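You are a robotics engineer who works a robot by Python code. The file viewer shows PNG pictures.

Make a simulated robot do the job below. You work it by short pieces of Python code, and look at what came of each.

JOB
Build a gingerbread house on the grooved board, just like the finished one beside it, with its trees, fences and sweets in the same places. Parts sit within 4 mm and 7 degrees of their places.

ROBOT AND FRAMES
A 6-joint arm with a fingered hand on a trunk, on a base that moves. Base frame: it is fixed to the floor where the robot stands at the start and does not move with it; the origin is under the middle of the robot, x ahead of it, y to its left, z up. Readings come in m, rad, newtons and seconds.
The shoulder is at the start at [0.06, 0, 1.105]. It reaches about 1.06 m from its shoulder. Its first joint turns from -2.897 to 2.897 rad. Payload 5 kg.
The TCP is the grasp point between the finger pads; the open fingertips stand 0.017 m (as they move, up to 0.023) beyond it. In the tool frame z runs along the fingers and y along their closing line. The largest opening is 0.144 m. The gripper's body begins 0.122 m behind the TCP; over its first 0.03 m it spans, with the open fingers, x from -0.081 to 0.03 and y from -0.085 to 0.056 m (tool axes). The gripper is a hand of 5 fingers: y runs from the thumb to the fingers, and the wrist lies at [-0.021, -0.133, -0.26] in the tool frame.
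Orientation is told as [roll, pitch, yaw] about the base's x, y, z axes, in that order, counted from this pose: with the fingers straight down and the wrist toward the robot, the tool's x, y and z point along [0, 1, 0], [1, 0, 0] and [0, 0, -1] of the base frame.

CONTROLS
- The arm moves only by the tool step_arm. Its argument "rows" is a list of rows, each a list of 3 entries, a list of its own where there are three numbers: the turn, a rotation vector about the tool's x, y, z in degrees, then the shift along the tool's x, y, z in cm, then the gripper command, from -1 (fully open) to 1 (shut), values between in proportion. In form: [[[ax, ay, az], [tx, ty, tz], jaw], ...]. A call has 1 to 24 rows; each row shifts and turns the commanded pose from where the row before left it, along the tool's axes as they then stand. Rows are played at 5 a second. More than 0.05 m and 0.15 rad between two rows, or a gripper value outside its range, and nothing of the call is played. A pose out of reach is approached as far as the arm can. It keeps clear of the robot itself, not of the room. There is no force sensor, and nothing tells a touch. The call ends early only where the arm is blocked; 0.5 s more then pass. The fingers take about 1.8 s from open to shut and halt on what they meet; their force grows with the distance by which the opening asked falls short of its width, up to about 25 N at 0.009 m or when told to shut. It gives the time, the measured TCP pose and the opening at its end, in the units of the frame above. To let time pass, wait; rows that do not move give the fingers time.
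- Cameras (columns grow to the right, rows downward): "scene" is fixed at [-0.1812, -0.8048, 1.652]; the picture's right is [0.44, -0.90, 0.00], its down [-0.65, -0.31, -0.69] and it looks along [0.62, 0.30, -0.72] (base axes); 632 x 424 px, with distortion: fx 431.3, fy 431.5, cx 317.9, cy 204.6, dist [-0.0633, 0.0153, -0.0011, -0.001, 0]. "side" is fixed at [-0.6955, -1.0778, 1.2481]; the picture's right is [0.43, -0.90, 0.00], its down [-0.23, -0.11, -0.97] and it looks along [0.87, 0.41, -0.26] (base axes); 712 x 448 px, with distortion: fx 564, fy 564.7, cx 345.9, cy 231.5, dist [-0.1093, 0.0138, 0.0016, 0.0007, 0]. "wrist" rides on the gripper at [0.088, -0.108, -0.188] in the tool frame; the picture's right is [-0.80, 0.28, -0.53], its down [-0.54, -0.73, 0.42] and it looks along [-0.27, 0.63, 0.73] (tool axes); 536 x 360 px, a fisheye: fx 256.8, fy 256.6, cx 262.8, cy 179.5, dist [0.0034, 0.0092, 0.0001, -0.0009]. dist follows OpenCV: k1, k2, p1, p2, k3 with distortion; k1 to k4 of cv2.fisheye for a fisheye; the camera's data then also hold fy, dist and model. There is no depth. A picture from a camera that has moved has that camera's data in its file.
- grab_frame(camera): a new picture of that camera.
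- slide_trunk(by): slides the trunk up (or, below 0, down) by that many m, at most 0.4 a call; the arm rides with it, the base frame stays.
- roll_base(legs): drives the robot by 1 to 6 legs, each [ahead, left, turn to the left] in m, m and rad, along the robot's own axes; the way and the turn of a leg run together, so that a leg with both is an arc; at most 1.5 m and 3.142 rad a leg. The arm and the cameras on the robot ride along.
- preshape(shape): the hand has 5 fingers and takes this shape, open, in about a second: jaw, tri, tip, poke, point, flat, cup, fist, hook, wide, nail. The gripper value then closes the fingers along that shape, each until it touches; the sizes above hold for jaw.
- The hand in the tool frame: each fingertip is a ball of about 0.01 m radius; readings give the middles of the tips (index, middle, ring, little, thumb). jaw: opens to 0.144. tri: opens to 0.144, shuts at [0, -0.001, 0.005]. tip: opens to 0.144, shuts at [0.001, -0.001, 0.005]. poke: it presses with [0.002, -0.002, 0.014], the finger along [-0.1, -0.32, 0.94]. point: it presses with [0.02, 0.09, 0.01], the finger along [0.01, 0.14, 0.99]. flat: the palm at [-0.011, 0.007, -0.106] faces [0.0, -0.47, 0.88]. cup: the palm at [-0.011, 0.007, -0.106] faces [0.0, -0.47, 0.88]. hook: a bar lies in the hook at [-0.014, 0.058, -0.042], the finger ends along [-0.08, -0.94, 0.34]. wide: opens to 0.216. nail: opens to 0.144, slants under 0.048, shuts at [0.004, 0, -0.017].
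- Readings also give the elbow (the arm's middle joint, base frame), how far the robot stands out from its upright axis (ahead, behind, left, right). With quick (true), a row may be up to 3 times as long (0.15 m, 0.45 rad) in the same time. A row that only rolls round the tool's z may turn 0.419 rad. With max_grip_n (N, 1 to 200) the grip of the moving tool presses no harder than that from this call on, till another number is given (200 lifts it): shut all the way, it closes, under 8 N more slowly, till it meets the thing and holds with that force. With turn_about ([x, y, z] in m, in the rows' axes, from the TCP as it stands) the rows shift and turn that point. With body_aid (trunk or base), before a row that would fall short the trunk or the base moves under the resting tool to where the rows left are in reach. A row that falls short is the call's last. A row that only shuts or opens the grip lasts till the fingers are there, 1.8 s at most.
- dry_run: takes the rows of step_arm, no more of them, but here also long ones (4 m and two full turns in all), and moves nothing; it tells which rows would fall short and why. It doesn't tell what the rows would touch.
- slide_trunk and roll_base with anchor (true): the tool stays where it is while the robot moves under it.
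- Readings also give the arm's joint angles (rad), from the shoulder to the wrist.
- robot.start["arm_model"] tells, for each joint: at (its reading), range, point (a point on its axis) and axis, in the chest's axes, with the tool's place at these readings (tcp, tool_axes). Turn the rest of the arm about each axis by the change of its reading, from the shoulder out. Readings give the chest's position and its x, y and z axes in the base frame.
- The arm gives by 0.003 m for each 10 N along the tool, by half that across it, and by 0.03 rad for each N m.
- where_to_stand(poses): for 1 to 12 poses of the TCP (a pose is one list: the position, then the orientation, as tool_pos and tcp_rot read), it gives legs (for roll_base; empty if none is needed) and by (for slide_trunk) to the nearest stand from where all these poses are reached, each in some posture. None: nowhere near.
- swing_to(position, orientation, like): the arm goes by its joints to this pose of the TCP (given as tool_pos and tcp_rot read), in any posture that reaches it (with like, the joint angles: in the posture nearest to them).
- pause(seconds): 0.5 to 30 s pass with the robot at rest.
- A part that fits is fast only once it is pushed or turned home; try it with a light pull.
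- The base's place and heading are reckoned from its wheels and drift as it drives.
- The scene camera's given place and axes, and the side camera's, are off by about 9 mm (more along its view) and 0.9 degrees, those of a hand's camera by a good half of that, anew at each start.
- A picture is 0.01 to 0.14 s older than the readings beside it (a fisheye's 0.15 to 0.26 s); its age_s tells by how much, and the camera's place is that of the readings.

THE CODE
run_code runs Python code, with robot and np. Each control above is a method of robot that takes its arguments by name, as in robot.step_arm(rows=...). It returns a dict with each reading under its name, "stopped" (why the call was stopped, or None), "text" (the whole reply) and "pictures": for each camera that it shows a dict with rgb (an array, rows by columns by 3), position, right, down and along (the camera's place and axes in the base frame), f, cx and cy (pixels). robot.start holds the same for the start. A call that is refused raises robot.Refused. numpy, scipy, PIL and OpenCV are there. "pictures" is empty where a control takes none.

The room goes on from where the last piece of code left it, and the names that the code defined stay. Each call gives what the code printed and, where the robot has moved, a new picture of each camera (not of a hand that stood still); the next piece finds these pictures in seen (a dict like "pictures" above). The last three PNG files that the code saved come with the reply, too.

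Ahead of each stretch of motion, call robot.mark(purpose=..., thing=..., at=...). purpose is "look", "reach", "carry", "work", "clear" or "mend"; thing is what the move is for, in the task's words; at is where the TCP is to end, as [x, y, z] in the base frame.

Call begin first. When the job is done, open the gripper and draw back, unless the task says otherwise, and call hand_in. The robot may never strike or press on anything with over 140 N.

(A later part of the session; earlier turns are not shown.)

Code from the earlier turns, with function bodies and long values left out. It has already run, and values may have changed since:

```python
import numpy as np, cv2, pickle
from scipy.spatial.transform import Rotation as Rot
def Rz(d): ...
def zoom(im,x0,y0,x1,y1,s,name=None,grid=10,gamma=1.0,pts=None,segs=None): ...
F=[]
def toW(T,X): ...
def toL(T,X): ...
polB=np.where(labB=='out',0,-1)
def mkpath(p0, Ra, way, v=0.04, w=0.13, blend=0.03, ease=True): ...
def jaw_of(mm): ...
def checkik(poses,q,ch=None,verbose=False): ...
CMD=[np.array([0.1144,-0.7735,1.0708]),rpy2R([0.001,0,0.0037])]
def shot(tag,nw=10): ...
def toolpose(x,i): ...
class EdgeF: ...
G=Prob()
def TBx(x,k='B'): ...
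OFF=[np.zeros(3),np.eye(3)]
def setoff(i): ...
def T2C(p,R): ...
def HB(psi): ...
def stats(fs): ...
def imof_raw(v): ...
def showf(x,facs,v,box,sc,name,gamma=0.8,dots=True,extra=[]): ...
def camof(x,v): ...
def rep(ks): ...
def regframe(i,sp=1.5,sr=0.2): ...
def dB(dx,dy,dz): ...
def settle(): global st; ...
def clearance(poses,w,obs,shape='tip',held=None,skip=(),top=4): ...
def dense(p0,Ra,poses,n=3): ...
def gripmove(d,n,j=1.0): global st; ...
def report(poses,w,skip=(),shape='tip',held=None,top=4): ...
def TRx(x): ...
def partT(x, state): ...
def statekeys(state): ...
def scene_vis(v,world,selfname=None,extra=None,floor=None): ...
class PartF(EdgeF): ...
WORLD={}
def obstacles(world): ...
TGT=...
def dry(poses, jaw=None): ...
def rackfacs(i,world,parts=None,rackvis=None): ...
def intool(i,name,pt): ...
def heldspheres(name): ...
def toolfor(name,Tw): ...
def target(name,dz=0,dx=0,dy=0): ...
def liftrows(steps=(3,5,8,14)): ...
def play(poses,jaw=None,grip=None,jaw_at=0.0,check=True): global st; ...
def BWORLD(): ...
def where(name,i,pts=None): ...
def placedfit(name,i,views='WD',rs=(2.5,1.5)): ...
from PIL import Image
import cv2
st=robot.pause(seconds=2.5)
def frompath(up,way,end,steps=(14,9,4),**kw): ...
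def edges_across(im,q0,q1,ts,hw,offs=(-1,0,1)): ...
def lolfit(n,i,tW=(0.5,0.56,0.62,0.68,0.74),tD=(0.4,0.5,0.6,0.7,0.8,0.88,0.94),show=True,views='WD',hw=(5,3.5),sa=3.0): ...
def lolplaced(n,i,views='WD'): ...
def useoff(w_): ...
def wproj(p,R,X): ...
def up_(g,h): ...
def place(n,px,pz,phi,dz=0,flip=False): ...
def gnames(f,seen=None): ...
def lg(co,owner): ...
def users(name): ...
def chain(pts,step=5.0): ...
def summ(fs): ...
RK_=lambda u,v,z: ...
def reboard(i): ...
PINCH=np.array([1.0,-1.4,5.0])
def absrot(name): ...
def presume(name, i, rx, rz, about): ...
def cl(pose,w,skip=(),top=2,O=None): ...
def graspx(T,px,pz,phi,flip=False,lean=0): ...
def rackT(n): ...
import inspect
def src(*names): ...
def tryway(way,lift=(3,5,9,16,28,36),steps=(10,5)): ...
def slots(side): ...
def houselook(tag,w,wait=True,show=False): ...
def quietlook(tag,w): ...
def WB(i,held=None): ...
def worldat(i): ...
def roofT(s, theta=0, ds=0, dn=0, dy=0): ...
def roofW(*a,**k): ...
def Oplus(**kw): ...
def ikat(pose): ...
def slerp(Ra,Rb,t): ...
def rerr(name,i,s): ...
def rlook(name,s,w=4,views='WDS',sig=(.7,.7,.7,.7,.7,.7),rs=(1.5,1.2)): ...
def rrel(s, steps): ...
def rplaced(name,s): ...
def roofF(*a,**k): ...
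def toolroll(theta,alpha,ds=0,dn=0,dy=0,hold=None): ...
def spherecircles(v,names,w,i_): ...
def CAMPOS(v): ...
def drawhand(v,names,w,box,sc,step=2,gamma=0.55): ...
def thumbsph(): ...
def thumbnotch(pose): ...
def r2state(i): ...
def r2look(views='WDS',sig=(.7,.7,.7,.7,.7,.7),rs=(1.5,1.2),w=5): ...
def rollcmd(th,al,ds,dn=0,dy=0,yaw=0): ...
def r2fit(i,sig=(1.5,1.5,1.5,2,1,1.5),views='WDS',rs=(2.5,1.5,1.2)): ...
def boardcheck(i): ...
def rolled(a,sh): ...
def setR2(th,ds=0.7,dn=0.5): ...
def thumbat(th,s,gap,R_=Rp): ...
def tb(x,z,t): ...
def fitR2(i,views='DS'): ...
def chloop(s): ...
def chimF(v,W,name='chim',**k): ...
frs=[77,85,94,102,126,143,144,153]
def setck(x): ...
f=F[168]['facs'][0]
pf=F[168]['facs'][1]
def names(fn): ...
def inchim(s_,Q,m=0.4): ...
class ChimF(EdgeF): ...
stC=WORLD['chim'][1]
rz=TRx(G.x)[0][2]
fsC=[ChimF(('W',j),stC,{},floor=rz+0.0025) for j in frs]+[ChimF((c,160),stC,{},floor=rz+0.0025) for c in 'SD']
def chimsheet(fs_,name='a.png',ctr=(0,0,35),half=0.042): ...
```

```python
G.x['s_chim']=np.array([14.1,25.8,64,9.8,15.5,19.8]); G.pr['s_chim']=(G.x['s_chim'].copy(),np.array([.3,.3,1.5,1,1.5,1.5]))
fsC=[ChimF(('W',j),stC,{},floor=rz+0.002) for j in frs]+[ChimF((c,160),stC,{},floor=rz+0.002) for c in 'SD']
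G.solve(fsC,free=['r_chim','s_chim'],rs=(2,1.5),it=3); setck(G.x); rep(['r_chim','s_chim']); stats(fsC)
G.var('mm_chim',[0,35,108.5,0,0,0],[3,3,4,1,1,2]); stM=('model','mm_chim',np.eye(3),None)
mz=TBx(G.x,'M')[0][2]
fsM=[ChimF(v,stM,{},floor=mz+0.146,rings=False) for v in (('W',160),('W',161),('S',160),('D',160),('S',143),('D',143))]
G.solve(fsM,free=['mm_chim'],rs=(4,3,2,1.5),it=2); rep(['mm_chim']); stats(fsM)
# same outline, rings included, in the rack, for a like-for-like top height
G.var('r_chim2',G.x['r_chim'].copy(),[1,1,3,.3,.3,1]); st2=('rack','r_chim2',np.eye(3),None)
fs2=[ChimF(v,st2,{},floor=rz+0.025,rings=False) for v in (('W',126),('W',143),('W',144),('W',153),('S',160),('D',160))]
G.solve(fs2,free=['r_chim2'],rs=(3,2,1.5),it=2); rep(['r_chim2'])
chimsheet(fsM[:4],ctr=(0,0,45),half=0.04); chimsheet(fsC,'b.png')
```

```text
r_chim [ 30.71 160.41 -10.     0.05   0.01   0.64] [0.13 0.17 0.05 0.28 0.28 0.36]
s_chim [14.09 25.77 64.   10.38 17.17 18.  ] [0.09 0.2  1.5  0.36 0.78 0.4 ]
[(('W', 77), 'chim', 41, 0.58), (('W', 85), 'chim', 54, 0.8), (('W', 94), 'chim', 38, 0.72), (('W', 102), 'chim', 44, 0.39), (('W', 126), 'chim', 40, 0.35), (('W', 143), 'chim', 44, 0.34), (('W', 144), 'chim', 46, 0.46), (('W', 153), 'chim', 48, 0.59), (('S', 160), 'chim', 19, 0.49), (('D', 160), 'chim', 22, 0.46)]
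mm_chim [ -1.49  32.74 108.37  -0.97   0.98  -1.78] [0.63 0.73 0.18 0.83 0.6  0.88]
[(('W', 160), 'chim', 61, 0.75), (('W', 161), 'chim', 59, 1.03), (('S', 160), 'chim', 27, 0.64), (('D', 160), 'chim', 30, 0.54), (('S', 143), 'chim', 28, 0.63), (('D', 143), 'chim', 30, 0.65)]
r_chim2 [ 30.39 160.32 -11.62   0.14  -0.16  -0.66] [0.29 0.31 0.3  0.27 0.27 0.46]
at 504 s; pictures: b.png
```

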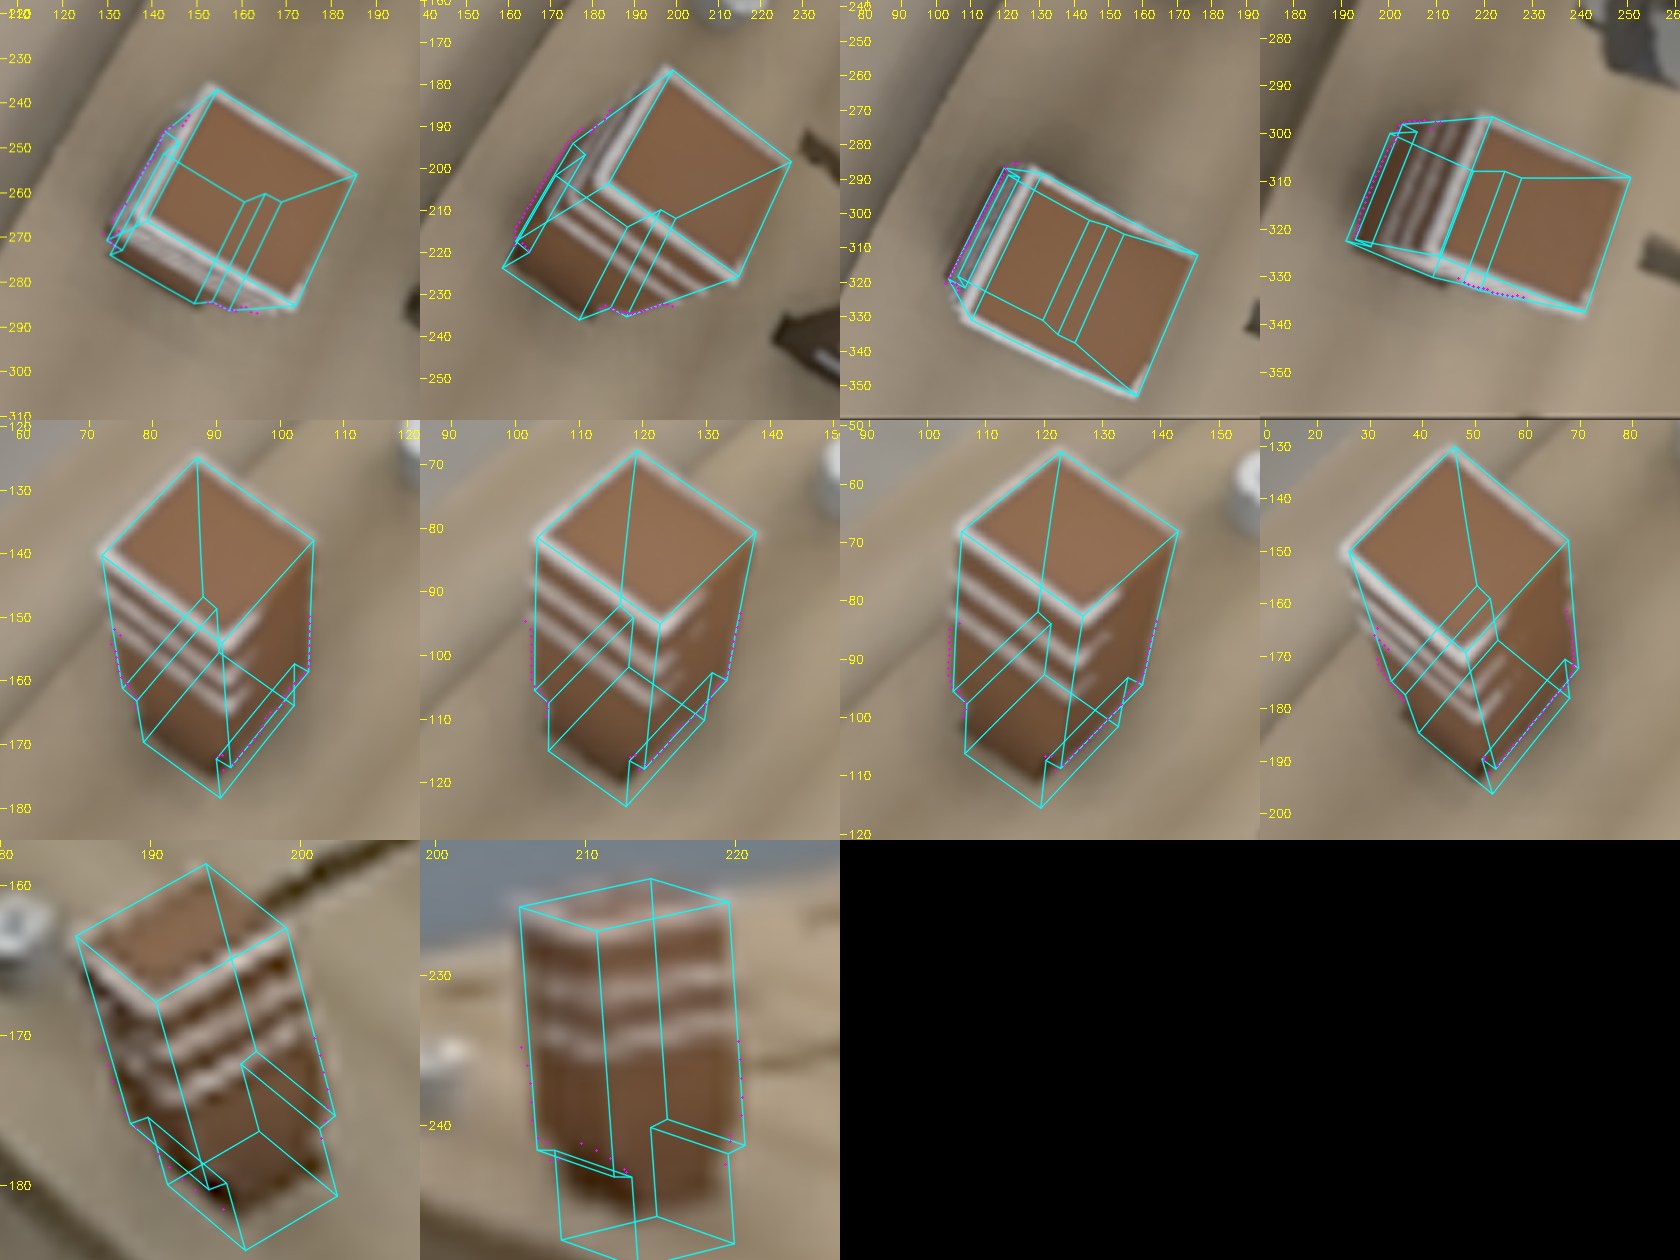

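```python
G.x['r_chim']=np.array([30.55,160.35,-10,0,0,0.]); G.x['s_chim']=np.array([14.1,25.8,64,10,15.5,19.5]); setck(G.x)
TGT['chim']=(np.array([-0.3,35.1,110.0]),np.eye(3))
WORLD['chim']=(([chloop(G.x['s_chim'])],25.8),stC)
OBS=obstacles(WORLD)
def chimgrasp(T): return graspx((T[0],T[1]@Rz(-90)),0,52,0,lean=-1.5)
gC=chimgrasp(partT(G.x,stC)); print(gC[0],np.round(np.degrees(Rot.from_matrix(gC[1]@HB(0).T).as_rotvec()),1),cl(gC,44,top=3))
gH=chimgrasp(target('chim')); print(np.round(np.degrees(Rot.from_matrix(gH[1]@HB(-90).T).as_rotvec()),1),cl(gH,44,top=3),cl(gH,26,top=3))
OFF[0]=np.array([0.0005,0.0012,-0.002]); OFF[1]=np.eye(3)
end=T2C(*gC)
up=[(CMD[0]+dB(x,0,z),CMD[1]) for x,z in ((2.5,2.5),(7,9),(9,22),(7,42))]
way=[((0.345,-0.80,1.035),slerp(CMD[1],end[1],0.12)),((0.41,-0.48,1.04),slerp(CMD[1],end[1],0.6)),(end[0]+[-0.012,-0.05,0.10],end[1])]
ps=frompath(up,way,end,steps=(22,15,8,3))
report(ps[:8],14,top=3); print(clearance(dense(ps[7][0],ps[7][1],ps[8:]),44,OBS,'tip',None,(),4)); dry(ps)
print(np.round([p for p,_ in ps],3)[::2]); print(checkik(ps,st['joint angles'],np.array(st['chest position'])))
```

```text
[ 0.4851 -0.1055  0.8665] [-0.5 -1.4 -0.3] [(6.0, 'chim', 'thumb'), (30.4, 'rack', 'thumb'), (48.2, 'table', 'thumb')]
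[-1.4  0.5  0. ] [(24.0, 'R1', 'thumb'), (26.2, 'R2', 'index'), (45.9, 'G2', 'thumb')] [(19.2, 'R1', 'thumb'), (21.4, 'R2', 'index'), (42.3, 'G2', 'thumb')]
8 rows err 0.0 smin 0.094 step 0.11 q [ 0.9  -0.07  0.    1.74 -0.71  1.25  0.46] [(1.5, 'R2', 'thumb', 0), (20.9, 'R1', 'thumb', 0), (32.0, 'G1', 'thumb', 0)]
[(6.1, 'chim', 'thumb', 54), (32.4, 'rack', 'thumb', 59), (50.2, 'table', 'thumb', 59), (86.8, 'R1', 'index', 0)]
would fall short: row 11, 12, 13, 14, 15, 16, 17, 18, 19, 20, 21, 22, 23, 24 (row 11: the arm would meet the robot's body; short by 0.048 m and 0.105 rad; another posture of the arm reaches the last pose; with body_aid the robot looks for a place from which the rows are in reach)
[[ 0.33  -0.887  0.957]
 [ 0.328 -0.893  0.976]
 [ 0.332 -0.871  1.005]
 [ 0.347 -0.789  1.034]
 [ 0.365 -0.703  1.037]
 [ 0.382 -0.616  1.038]
 [ 0.4   -0.528  1.039]
 [ 0.417 -0.442  1.032]
 [ 0.434 -0.357  1.013]
 [ 0.45  -0.272  0.994]
 [ 0.467 -0.187  0.975]
 [ 0.482 -0.117  0.928]
 [ 0.485 -0.107  0.895]
 [ 0.485 -0.107  0.872]]
{'err': np.float64(0.0), 'smin': np.float64(0.089), 'maxstep': np.float64(0.14), 'q': array([-0.68, -0.13,  0.  ,  2.27, -1.08,  0.94,  1.31])}
at 504 s; pictures: scene, wrist, side
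```

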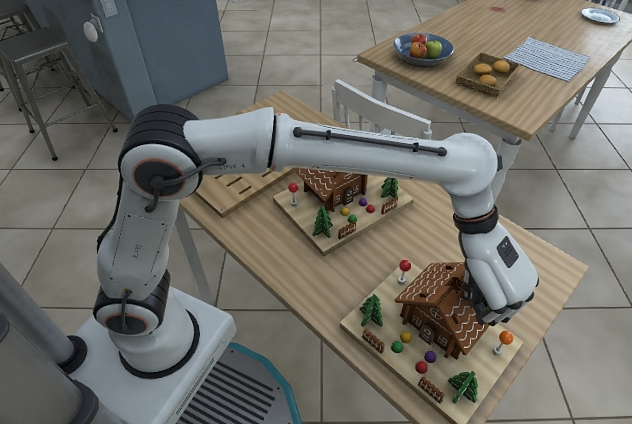

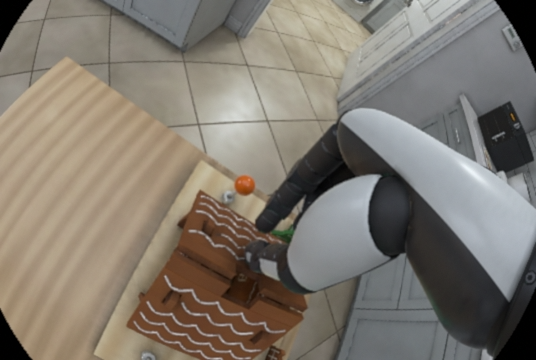

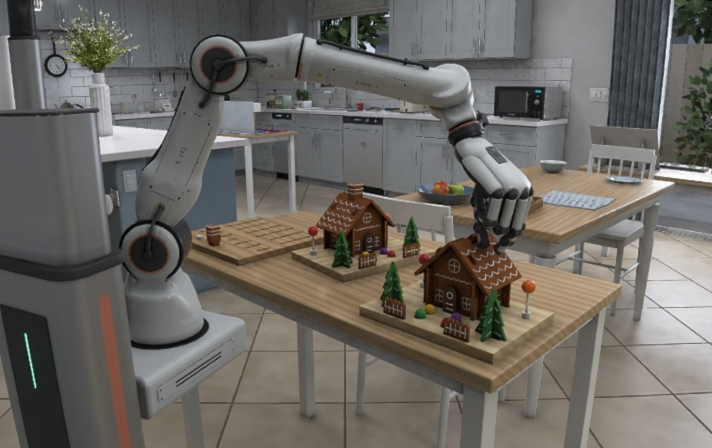

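```python
way=[((0.36,-0.80,1.035),slerp(CMD[1],end[1],0.1)),((0.46,-0.60,1.05),slerp(CMD[1],end[1],0.3)),((0.55,-0.39,1.05),slerp(CMD[1],end[1],0.6)),(end[0]+[0.025,-0.04,0.085],end[1])]
ps=frompath(up,way,end,steps=(20,14,8,3))
print(len(ps),clearance(dense(ps[7][0],ps[7][1],ps[8:]),44,OBS,'tip',None,(),4)); dry(ps)
checkik(ps,st['joint angles'],np.array(st['chest position']),verbose=True)
```

```text
28 [(6.1, 'chim', 'thumb', 54), (32.4, 'rack', 'thumb', 59), (50.2, 'table', 'thumb', 59), (53.9, 'mchim', 'index', 21)]
every row is in reach
[ 0.33  -0.887  0.957] [ 1.05  0.31  1.47 -0.78  1.25  0.66] 0.0 0.099
[ 0.329 -0.891  0.963] [ 1.06  0.32  1.45 -0.78  1.27  0.64] 0.0 0.097
[ 0.328 -0.893  0.976] [ 1.06  0.32  1.41 -0.79  1.3   0.61] 0.0 0.096
[ 0.329 -0.891  0.996] [ 1.06  0.31  1.37 -0.8   1.35  0.58] 0.0 0.094
[ 0.336 -0.871  1.005] [ 1.03  0.26  1.42 -0.79  1.35  0.57] 0.0 0.097
[ 0.35  -0.829  1.022] [ 0.98  0.16  1.51 -0.79  1.35  0.55] 0.0 0.102
[ 0.366 -0.788  1.035] [ 0.91  0.07  1.58 -0.79  1.35  0.55] 0.0 0.106
[ 0.387 -0.746  1.039] [ 0.83  0.    1.65 -0.79  1.35  0.57] 0.0 0.111
[ 0.408 -0.705  1.042] [ 0.74 -0.06  1.71 -0.81  1.35  0.59] 0.0 0.114
[ 0.429 -0.663  1.045] [ 0.65 -0.1   1.75 -0.82  1.36  0.62] 0.0 0.116
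[ 0.449 -0.621  1.048] [ 0.55 -0.14  1.78 -0.85  1.38  0.65] 0.0 0.118
[ 0.469 -0.578  1.05 ] [ 0.44 -0.17  1.81 -0.86  1.39  0.67] 0.0 0.119
[ 0.488 -0.535  1.05 ] [ 0.34 -0.19  1.84 -0.87  1.38  0.69] 0.0 0.121
[ 0.506 -0.492  1.05 ] [ 0.23 -0.2   1.85 -0.88  1.38  0.7 ] 0.0 0.121
[ 0.525 -0.449  1.05 ] [ 0.13 -0.2   1.85 -0.89  1.37  0.72] 0.0 0.121
[ 0.542 -0.406  1.049] [ 0.03 -0.19  1.84 -0.9   1.36  0.73] 0.0 0.121
[ 0.545 -0.363  1.039] [-0.06 -0.2   1.89 -0.9   1.32  0.76] 0.0 0.122
[ 0.538 -0.32   1.022] [-0.16 -0.24  1.96 -0.91  1.26  0.79] 0.0 0.118
[ 0.531 -0.277  1.005] [-0.26 -0.26  2.03 -0.91  1.21  0.83] 0.0 0.114
[ 0.524 -0.234  0.988] [-0.36 -0.27  2.08 -0.92  1.15  0.87] 0.0 0.11
[ 0.517 -0.191  0.971] [-0.46 -0.26  2.11 -0.94  1.1   0.91] 0.0 0.107
[ 0.508 -0.15   0.952] [-0.55 -0.24  2.15 -0.95  1.04  0.96] 0.0 0.103
[ 0.491 -0.117  0.924] [-0.65 -0.2   2.19 -1.01  1.04  1.11] 0.0 0.106
[ 0.485 -0.107  0.914] [-0.68 -0.19  2.2  -1.03  1.04  1.16] 0.0 0.107
[ 0.485 -0.107  0.894] [-0.68 -0.16  2.23 -1.05  1.    1.22] 0.0 0.104
[ 0.485 -0.107  0.88 ] [-0.68 -0.15  2.25 -1.06  0.96  1.27] 0.0 0.102
[ 0.485 -0.107  0.872] [-0.68 -0.13  2.26 -1.07  0.95  1.3 ] 0.0 0.1
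[ 0.485 -0.107  0.869] [-0.68 -0.13  2.27 -1.08  0.94  1.31] 0.0 0.1
at 504 s; pictures: scene, wrist, side
```

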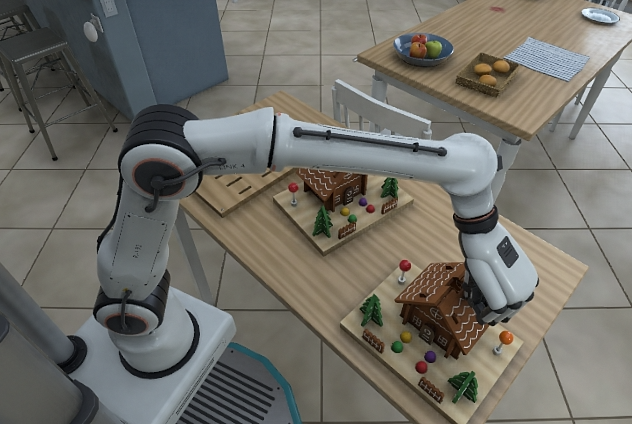

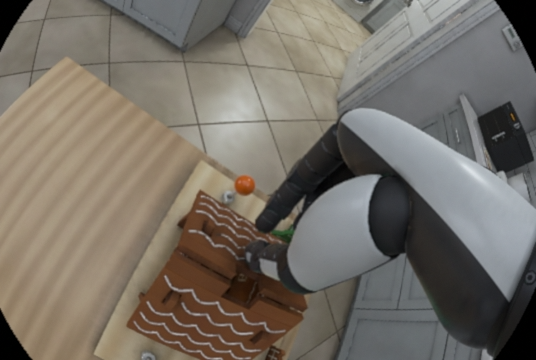

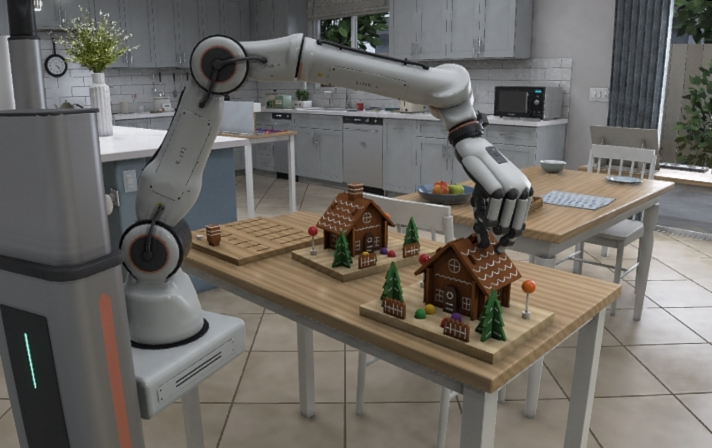

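```python
robot.mark(purpose='reach',thing='chimney',at=[float(x) for x in gC[0]])
play(ps,jaw=jaw_of(46),jaw_at=0.25)
settle(); f=shot('aroundchim'); i=len(F)-1; regframe(i,1.2,0.15); f['w']=46
fs=rackfacs(i,WORLD,[]); G.solve(fs,free=['w%d'%i],rs=(3,2,1.5),it=2)
fc=ChimF(('W',i),stC,{},floor=rz+0.002); fs=fs+[fc]
G.solve(fs,free=['w%d'%i],rs=(2,1.5),it=2); f['facs']=fs; rep(['w%d'%i]); stats(fs); setoff(i)
e=intool(i,'chim',(0,0,52))-PINCH; print('off',np.round(e,2))
showf(G.x,fs,('W',i),(60,60,420,360),3,'a.png',gamma=0.7)
REG=['G1','W1','R1','R2']
fs=fitR2(i); k='b_R1'; G.pr[k]=(G.x[k].copy(),np.array([1,1,1,1,1,1.])); fs+=placedfit('R1',i,'SD'); rplaced('R1',-1); print(boardcheck(i))
showf(G.x,fs,('S',i),(385,250,515,370),8,'b.png',gamma=0.7);showf(G.x,fs,('D',i),(405,210,535,330),8,'c.png',gamma=0.7);
```

```text
t 510.4 rows 28 read-cmd mm [ 0.3  3.5 -3.7] deg [-0.36  0.19  0.25] width 46.3 trunk [-0.364, 0.226]
w169 [-0.49 -0.4   0.15  0.02  0.   -0.01] [0.28 0.39 0.93 0.14 0.15 0.08]
[(('W', 169), 'rack', 106, 0.16), (('W', 169), 'chim', 25, 0.78)]
true-cmd [-1.47  2.59 -2.98] [-0.28  0.15  0.17]
off [-0.65  2.35 -0.92]
0 200.5 [81.4 34.8 60.4 -0.3  0.1 -0.2]
1.5 200.3 [81.4 34.8 60.3 -0.3  0.1 -0.2]
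3 131.7 [81.3 34.9 60.   2.2  0.9  2. ]
5 132.2 [81.4 35.5 60.1  2.2  0.9  2.3]
8 114.2 [81.  34.2 59.2  5.7  0.8  1.3]
b_R2 [81.41 34.69 60.43 -0.37  0.14 -0.16] [0.19 0.4  0.34 0.31 0.28 0.15]
[(('D', 169), 'R2', 121, 0.39), (('S', 169), 'R2', 122, 0.37)]
R2 origin vs target [-0.51 -1.43 -0.71] rot deg [-0.37  0.14 -0.16]
R2 dy,ds,dn [[-0.33, 0.63, 0.86], [-0.33, 0.85, 1.12], [-0.47, 0.74, 1.36], [-0.23, 0.74, 0.73]]
b_R1 [-82.1   35.78  59.95  -0.07  -0.08   0.13] [0.28 0.46 0.46 0.2  0.39 0.18]
[(('S', 169), 'R1', 95, 0.51), (('D', 169), 'R1', 81, 0.47)]
R1 origin vs target [-0.58 -0.81 -0.77] rot deg [-0.07 -0.08  0.13]
R1 dy,ds,dn [[0.68, 0.83, 0.83], [0.68, 0.71, 0.62], [0.61, 0.77, 0.79], [0.74, 0.77, 0.68]]
(array([0.  , 0.04, 0.  , 0.03]), [178, 141])
at 511 s; pictures: scene, wrist, side, a.png, b.png, c.png
```

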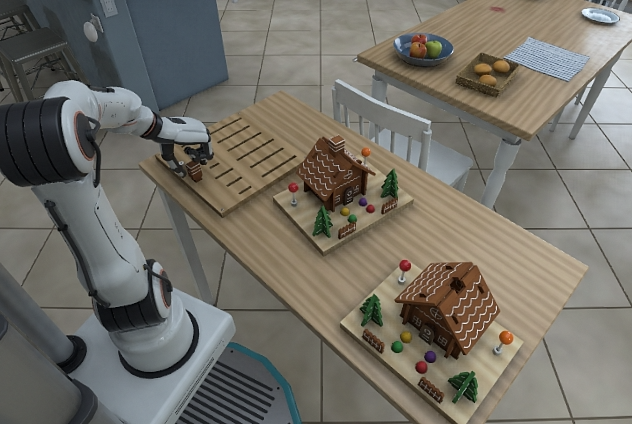

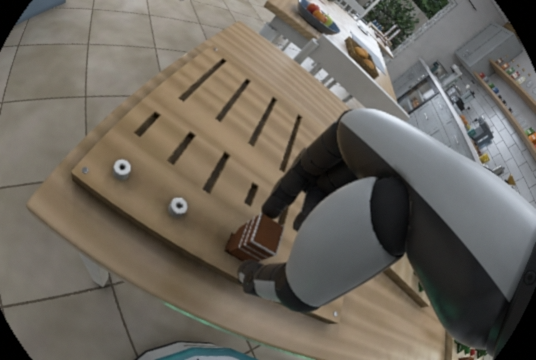

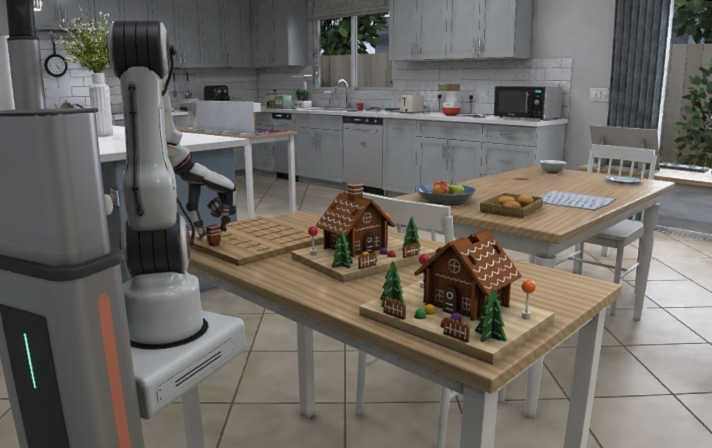

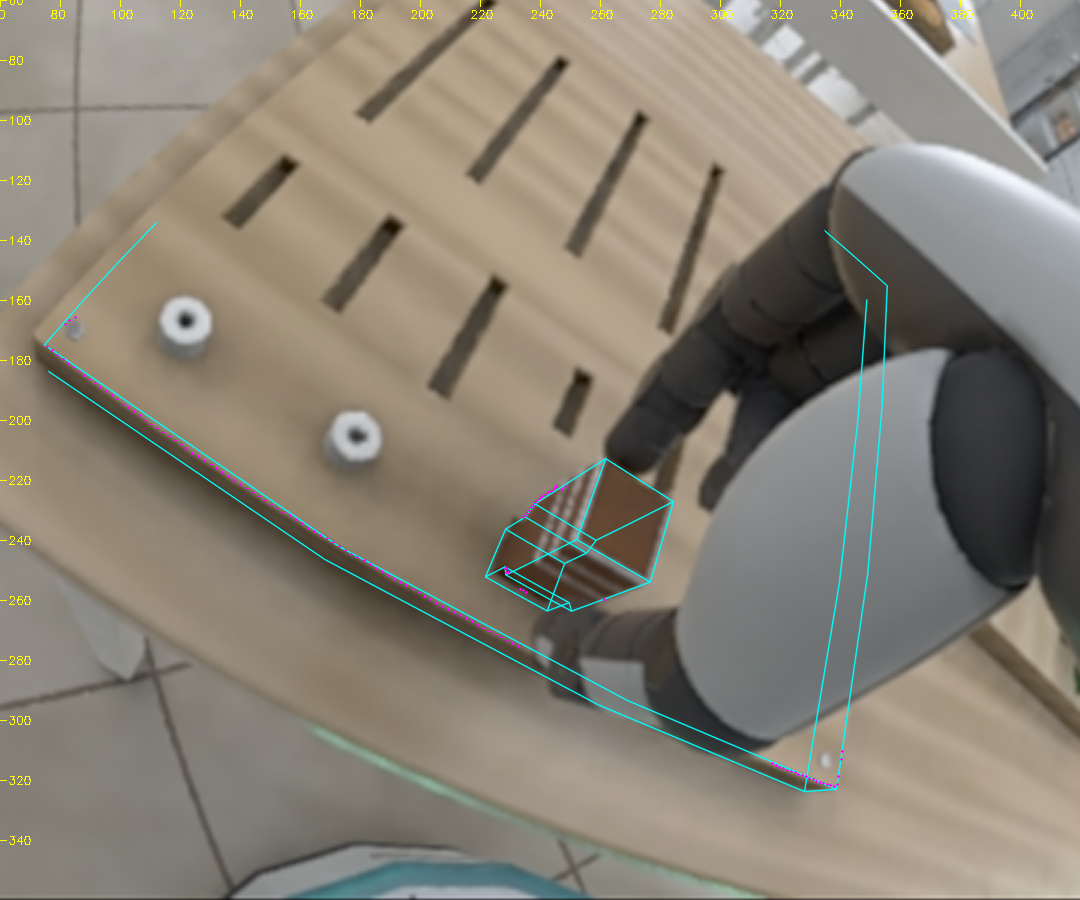

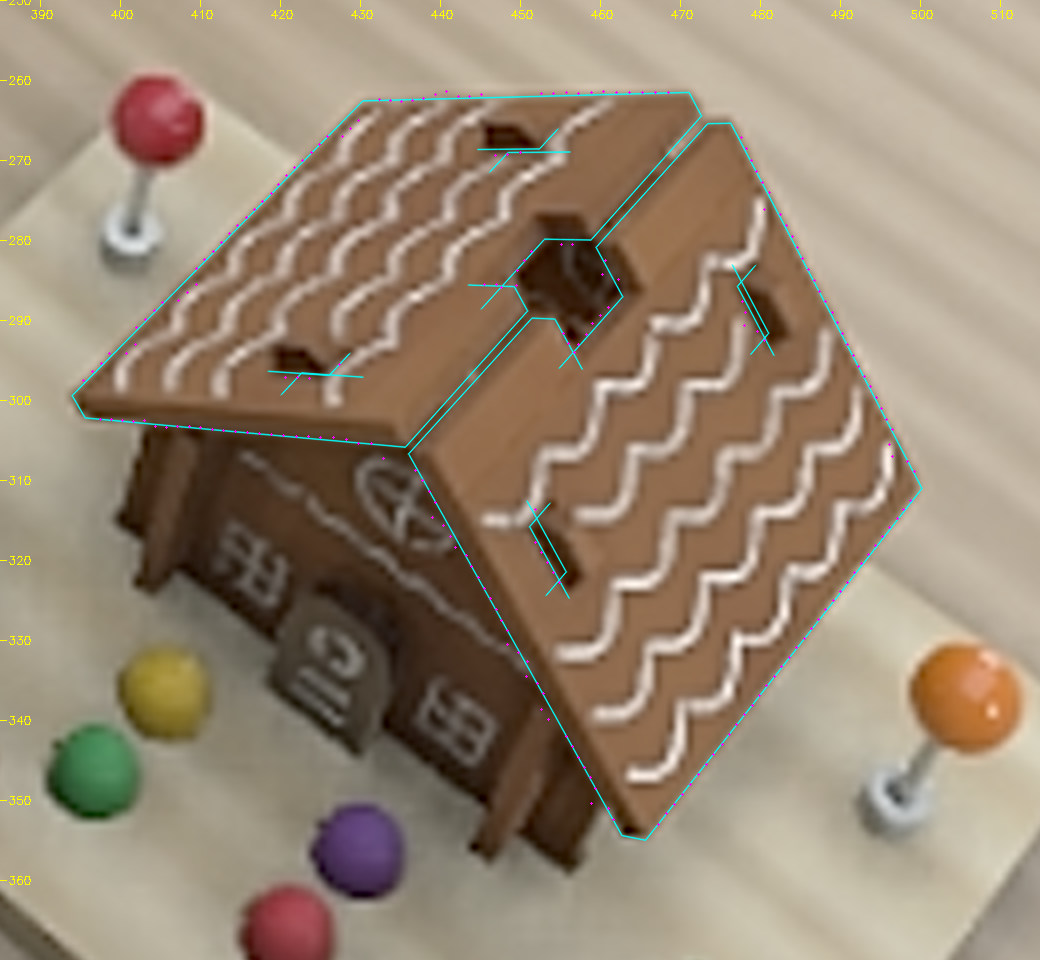

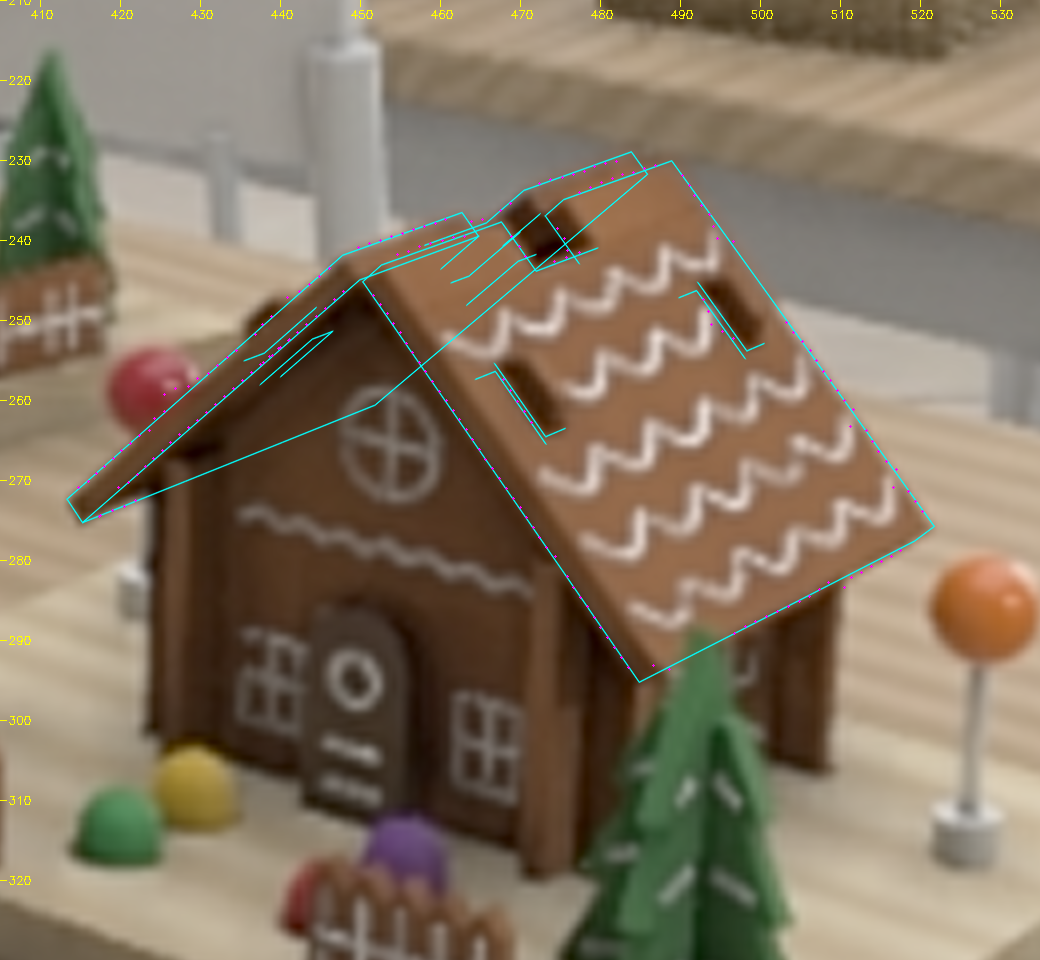

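```python
print(np.round(np.array(st['fingertips'])[[0,4]]*1e3,1).tolist())
gripmove(CMD[1]@np.array([-0.4,2.2,0])*1e-3,12)
settle(); f=shot('gripchim'); i=len(F)-1; regframe(i,1.2,0.15); f['w']=27
fs=rackfacs(i,WORLD,[]); G.solve(fs,free=['w%d'%i],rs=(3,2,1.5),it=2)
fc=ChimF(('W',i),stC,{},floor=rz+0.002,rings=False); fs=fs+[fc]
G.solve(fs,free=['w%d'%i],rs=(2,1.5),it=2); f['facs']=fs; rep(['w%d'%i]); stats(fs); setoff(i)
print(np.round(intool(i,'chim',(0,0,52)),2))
a=showf(G.x,fs,('W',i),(205,190,305,290),7,None,gamma=0.7); b=zoom(imof_raw(('W',i)),205,190,305,290,7,None,gamma=0.7); Image.fromarray(np.hstack([a,b])).save('a.png')
```

```text
[[-0.3, 33.1, 5.3], [-0.2, -33.8, 4.8]]
t 512.8 width 27.2 None tips [[0.9, 22.9, 5.0], [-13.0, -5.2, -73.8], [-0.7, -22.3, 4.4]] read-cmd [-0.3  3.3 -3.8]
w170 [-1.14 -0.56  1.23 -0.    0.03  0.04] [0.18 0.32 0.54 0.13 0.14 0.07]
[(('W', 170), 'rack', 134, 0.16), (('W', 170), 'chim', 55, 0.87)]
true-cmd [-1.21  2.37 -2.07] [-0.19  0.19  0.18]
[ 0.88 -1.58  4.98]
at 513 s; pictures: scene, wrist, side, a.png
```

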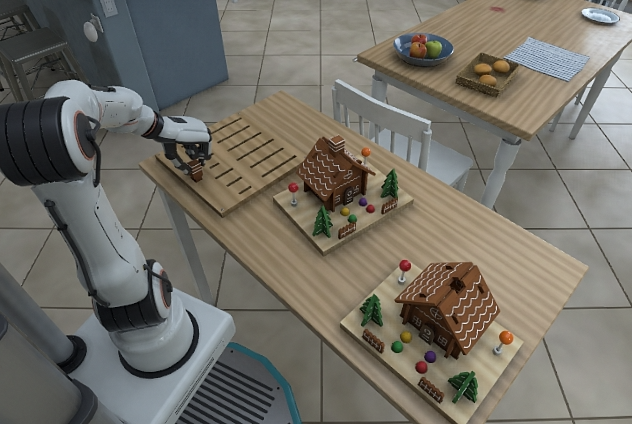

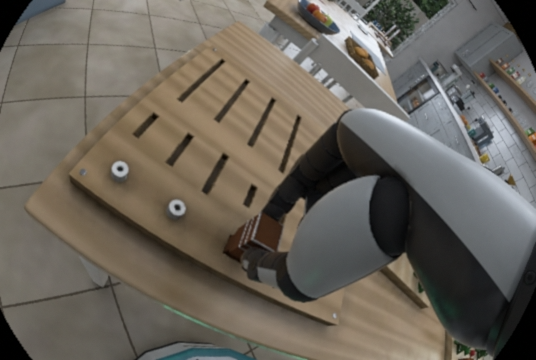

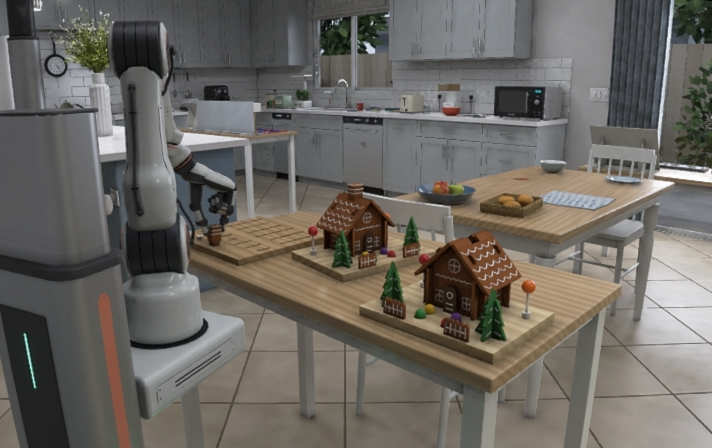

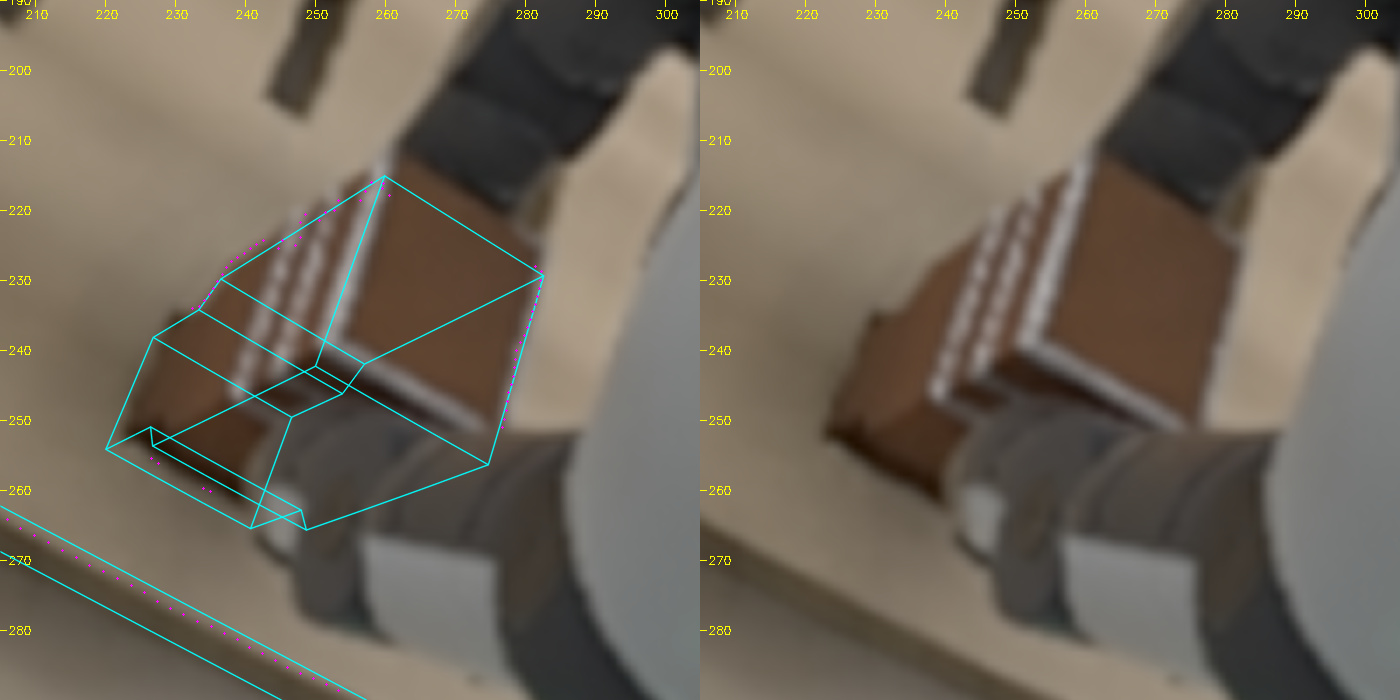

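```python
T=partT(G.x,stC); p,R=toolpose(G.x,i)
Rrel=R.T@T[1]; Rrel=Rot.from_rotvec([np.radians(0.5),0,np.radians(-1.5)]).as_matrix()@Rrel
G.var('h_chim',np.r_[np.array([0.9,0.3,5.0])-Rrel@np.array([0,0,52.]),0,0,0],[1.5,1.5,1,3,3,3]); stH=('tool','h_chim',Rrel,i)
WORLD['chim']=(([chloop(G.x['s_chim'])],25.8),stH)
OBS=obstacles(WORLD)
OFF[0]=np.array([0.0,0.0018,-0.0012]); OFF[1]=np.eye(3)
end=T2C(*toolfor('chim',target('chim',44))); print(end[0])
upl=liftrows((3,5,9,16,28))
hs=heldspheres('chim'); hs[:,3]=13
way=[((0.525,-0.19,0.985),CMD[1]),((0.55,-0.39,1.085),slerp(CMD[1],end[1],0.4)),((0.455,-0.61,1.085),slerp(CMD[1],end[1],0.75)),(end[0]+[0.006,0.02,0.035],end[1])]
ps=upl+mkpath(upl[-1][0],upl[-1][1],way,v=0.047,w=0.149)+[(end[0]+np.array([0.006,0.02,0.035])*t,end[1]) for t in (0.45,0.12,0)]
report(ps[4:],27,held=hs,top=5); assert dry(ps)
robot.mark(purpose='carry',thing='chimney',at=[float(x) for x in toolfor('chim',target('chim'))[0]])
play(ps)
REG=['G1','W1','R1','R2']
i=houselook('hoverchim',27)
fsH=[ChimF((c,i),stH,BWORLD()) for c in 'WSD']
G.solve(fsH,free=['h_chim'],rs=(4,3,2),it=2); rep(['h_chim']); stats(fsH); where('chim',i)
chimsheet(fsH,ctr=(0,0,28),half=0.05)
a=[]
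for f_ in fsH:
    cam=camof(G.x,f_.v); X=toW(partT(G.x,f_.state),(0,0,28)); q=cam.proj(X[None])[0]; h=int(cam.fx*0.05/np.linalg.norm(cam.C-X))
    a.append(cv2.resize(zoom(imof_raw(f_.v),int(q[0]-h),int(q[1]-h),int(q[0]-h)+2*h,int(q[1]-h)+2*h,300/h,None,gamma=0.65),(600,600)))
Image.fromarray(np.hstack(a)).save('b.png')
```

```text
[ 0.3462 -0.8391  1.0331]
23 rows err 0.0 smin 0.1 step 0.2 q [ 0.9   0.14  0.    1.55 -1.01  1.34  0.82] [(-0.4, 'rack', 'held', 0), (6.9, 'R2', 'held', 68), (7.4, 'R1', 'held', 68), (17.3, 'table', 'held', 0), (33.2, 'G1', 'held', 68)]
every row is in reach
t 520.5 rows 27 read-cmd mm [ 2.   3.7 -1.5] deg [-0.4  -0.06  0.17] width 27.7 trunk [-0.364, 0.226]
w171 [-1.36 -0.74 -0.42 -0.05 -0.21 -0.04] [0.17 0.18 0.22 0.06 0.05 0.05]
[(('W', 171), 'board', 162, 0.17), (('W', 171), 'G1', 20, 0.38), (('W', 171), 'W1', 1, 0.05), (('W', 171), 'R1', 214, 0.36), (('W', 171), 'R2', 119, 0.47)]
true-cmd [ 0.76  2.48 -2.4 ] [-0.3  -0.19  0.08]
h_chim [ 1.64 -1.13 53.48 -0.36  0.14 -1.62] [0.26 0.31 0.31 0.96 1.07 1.24]
[(('W', 171), 'chim', 55, 0.57), (('S', 171), 'chim', 25, 1.0), (('D', 171), 'chim', 45, 0.42)]
chim origin vs target [-0.51  1.32 46.31] rot deg [-0.08 -0.08 -1.54]
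at 521 s; pictures: scene, wrist, side, a.png, b.png
```

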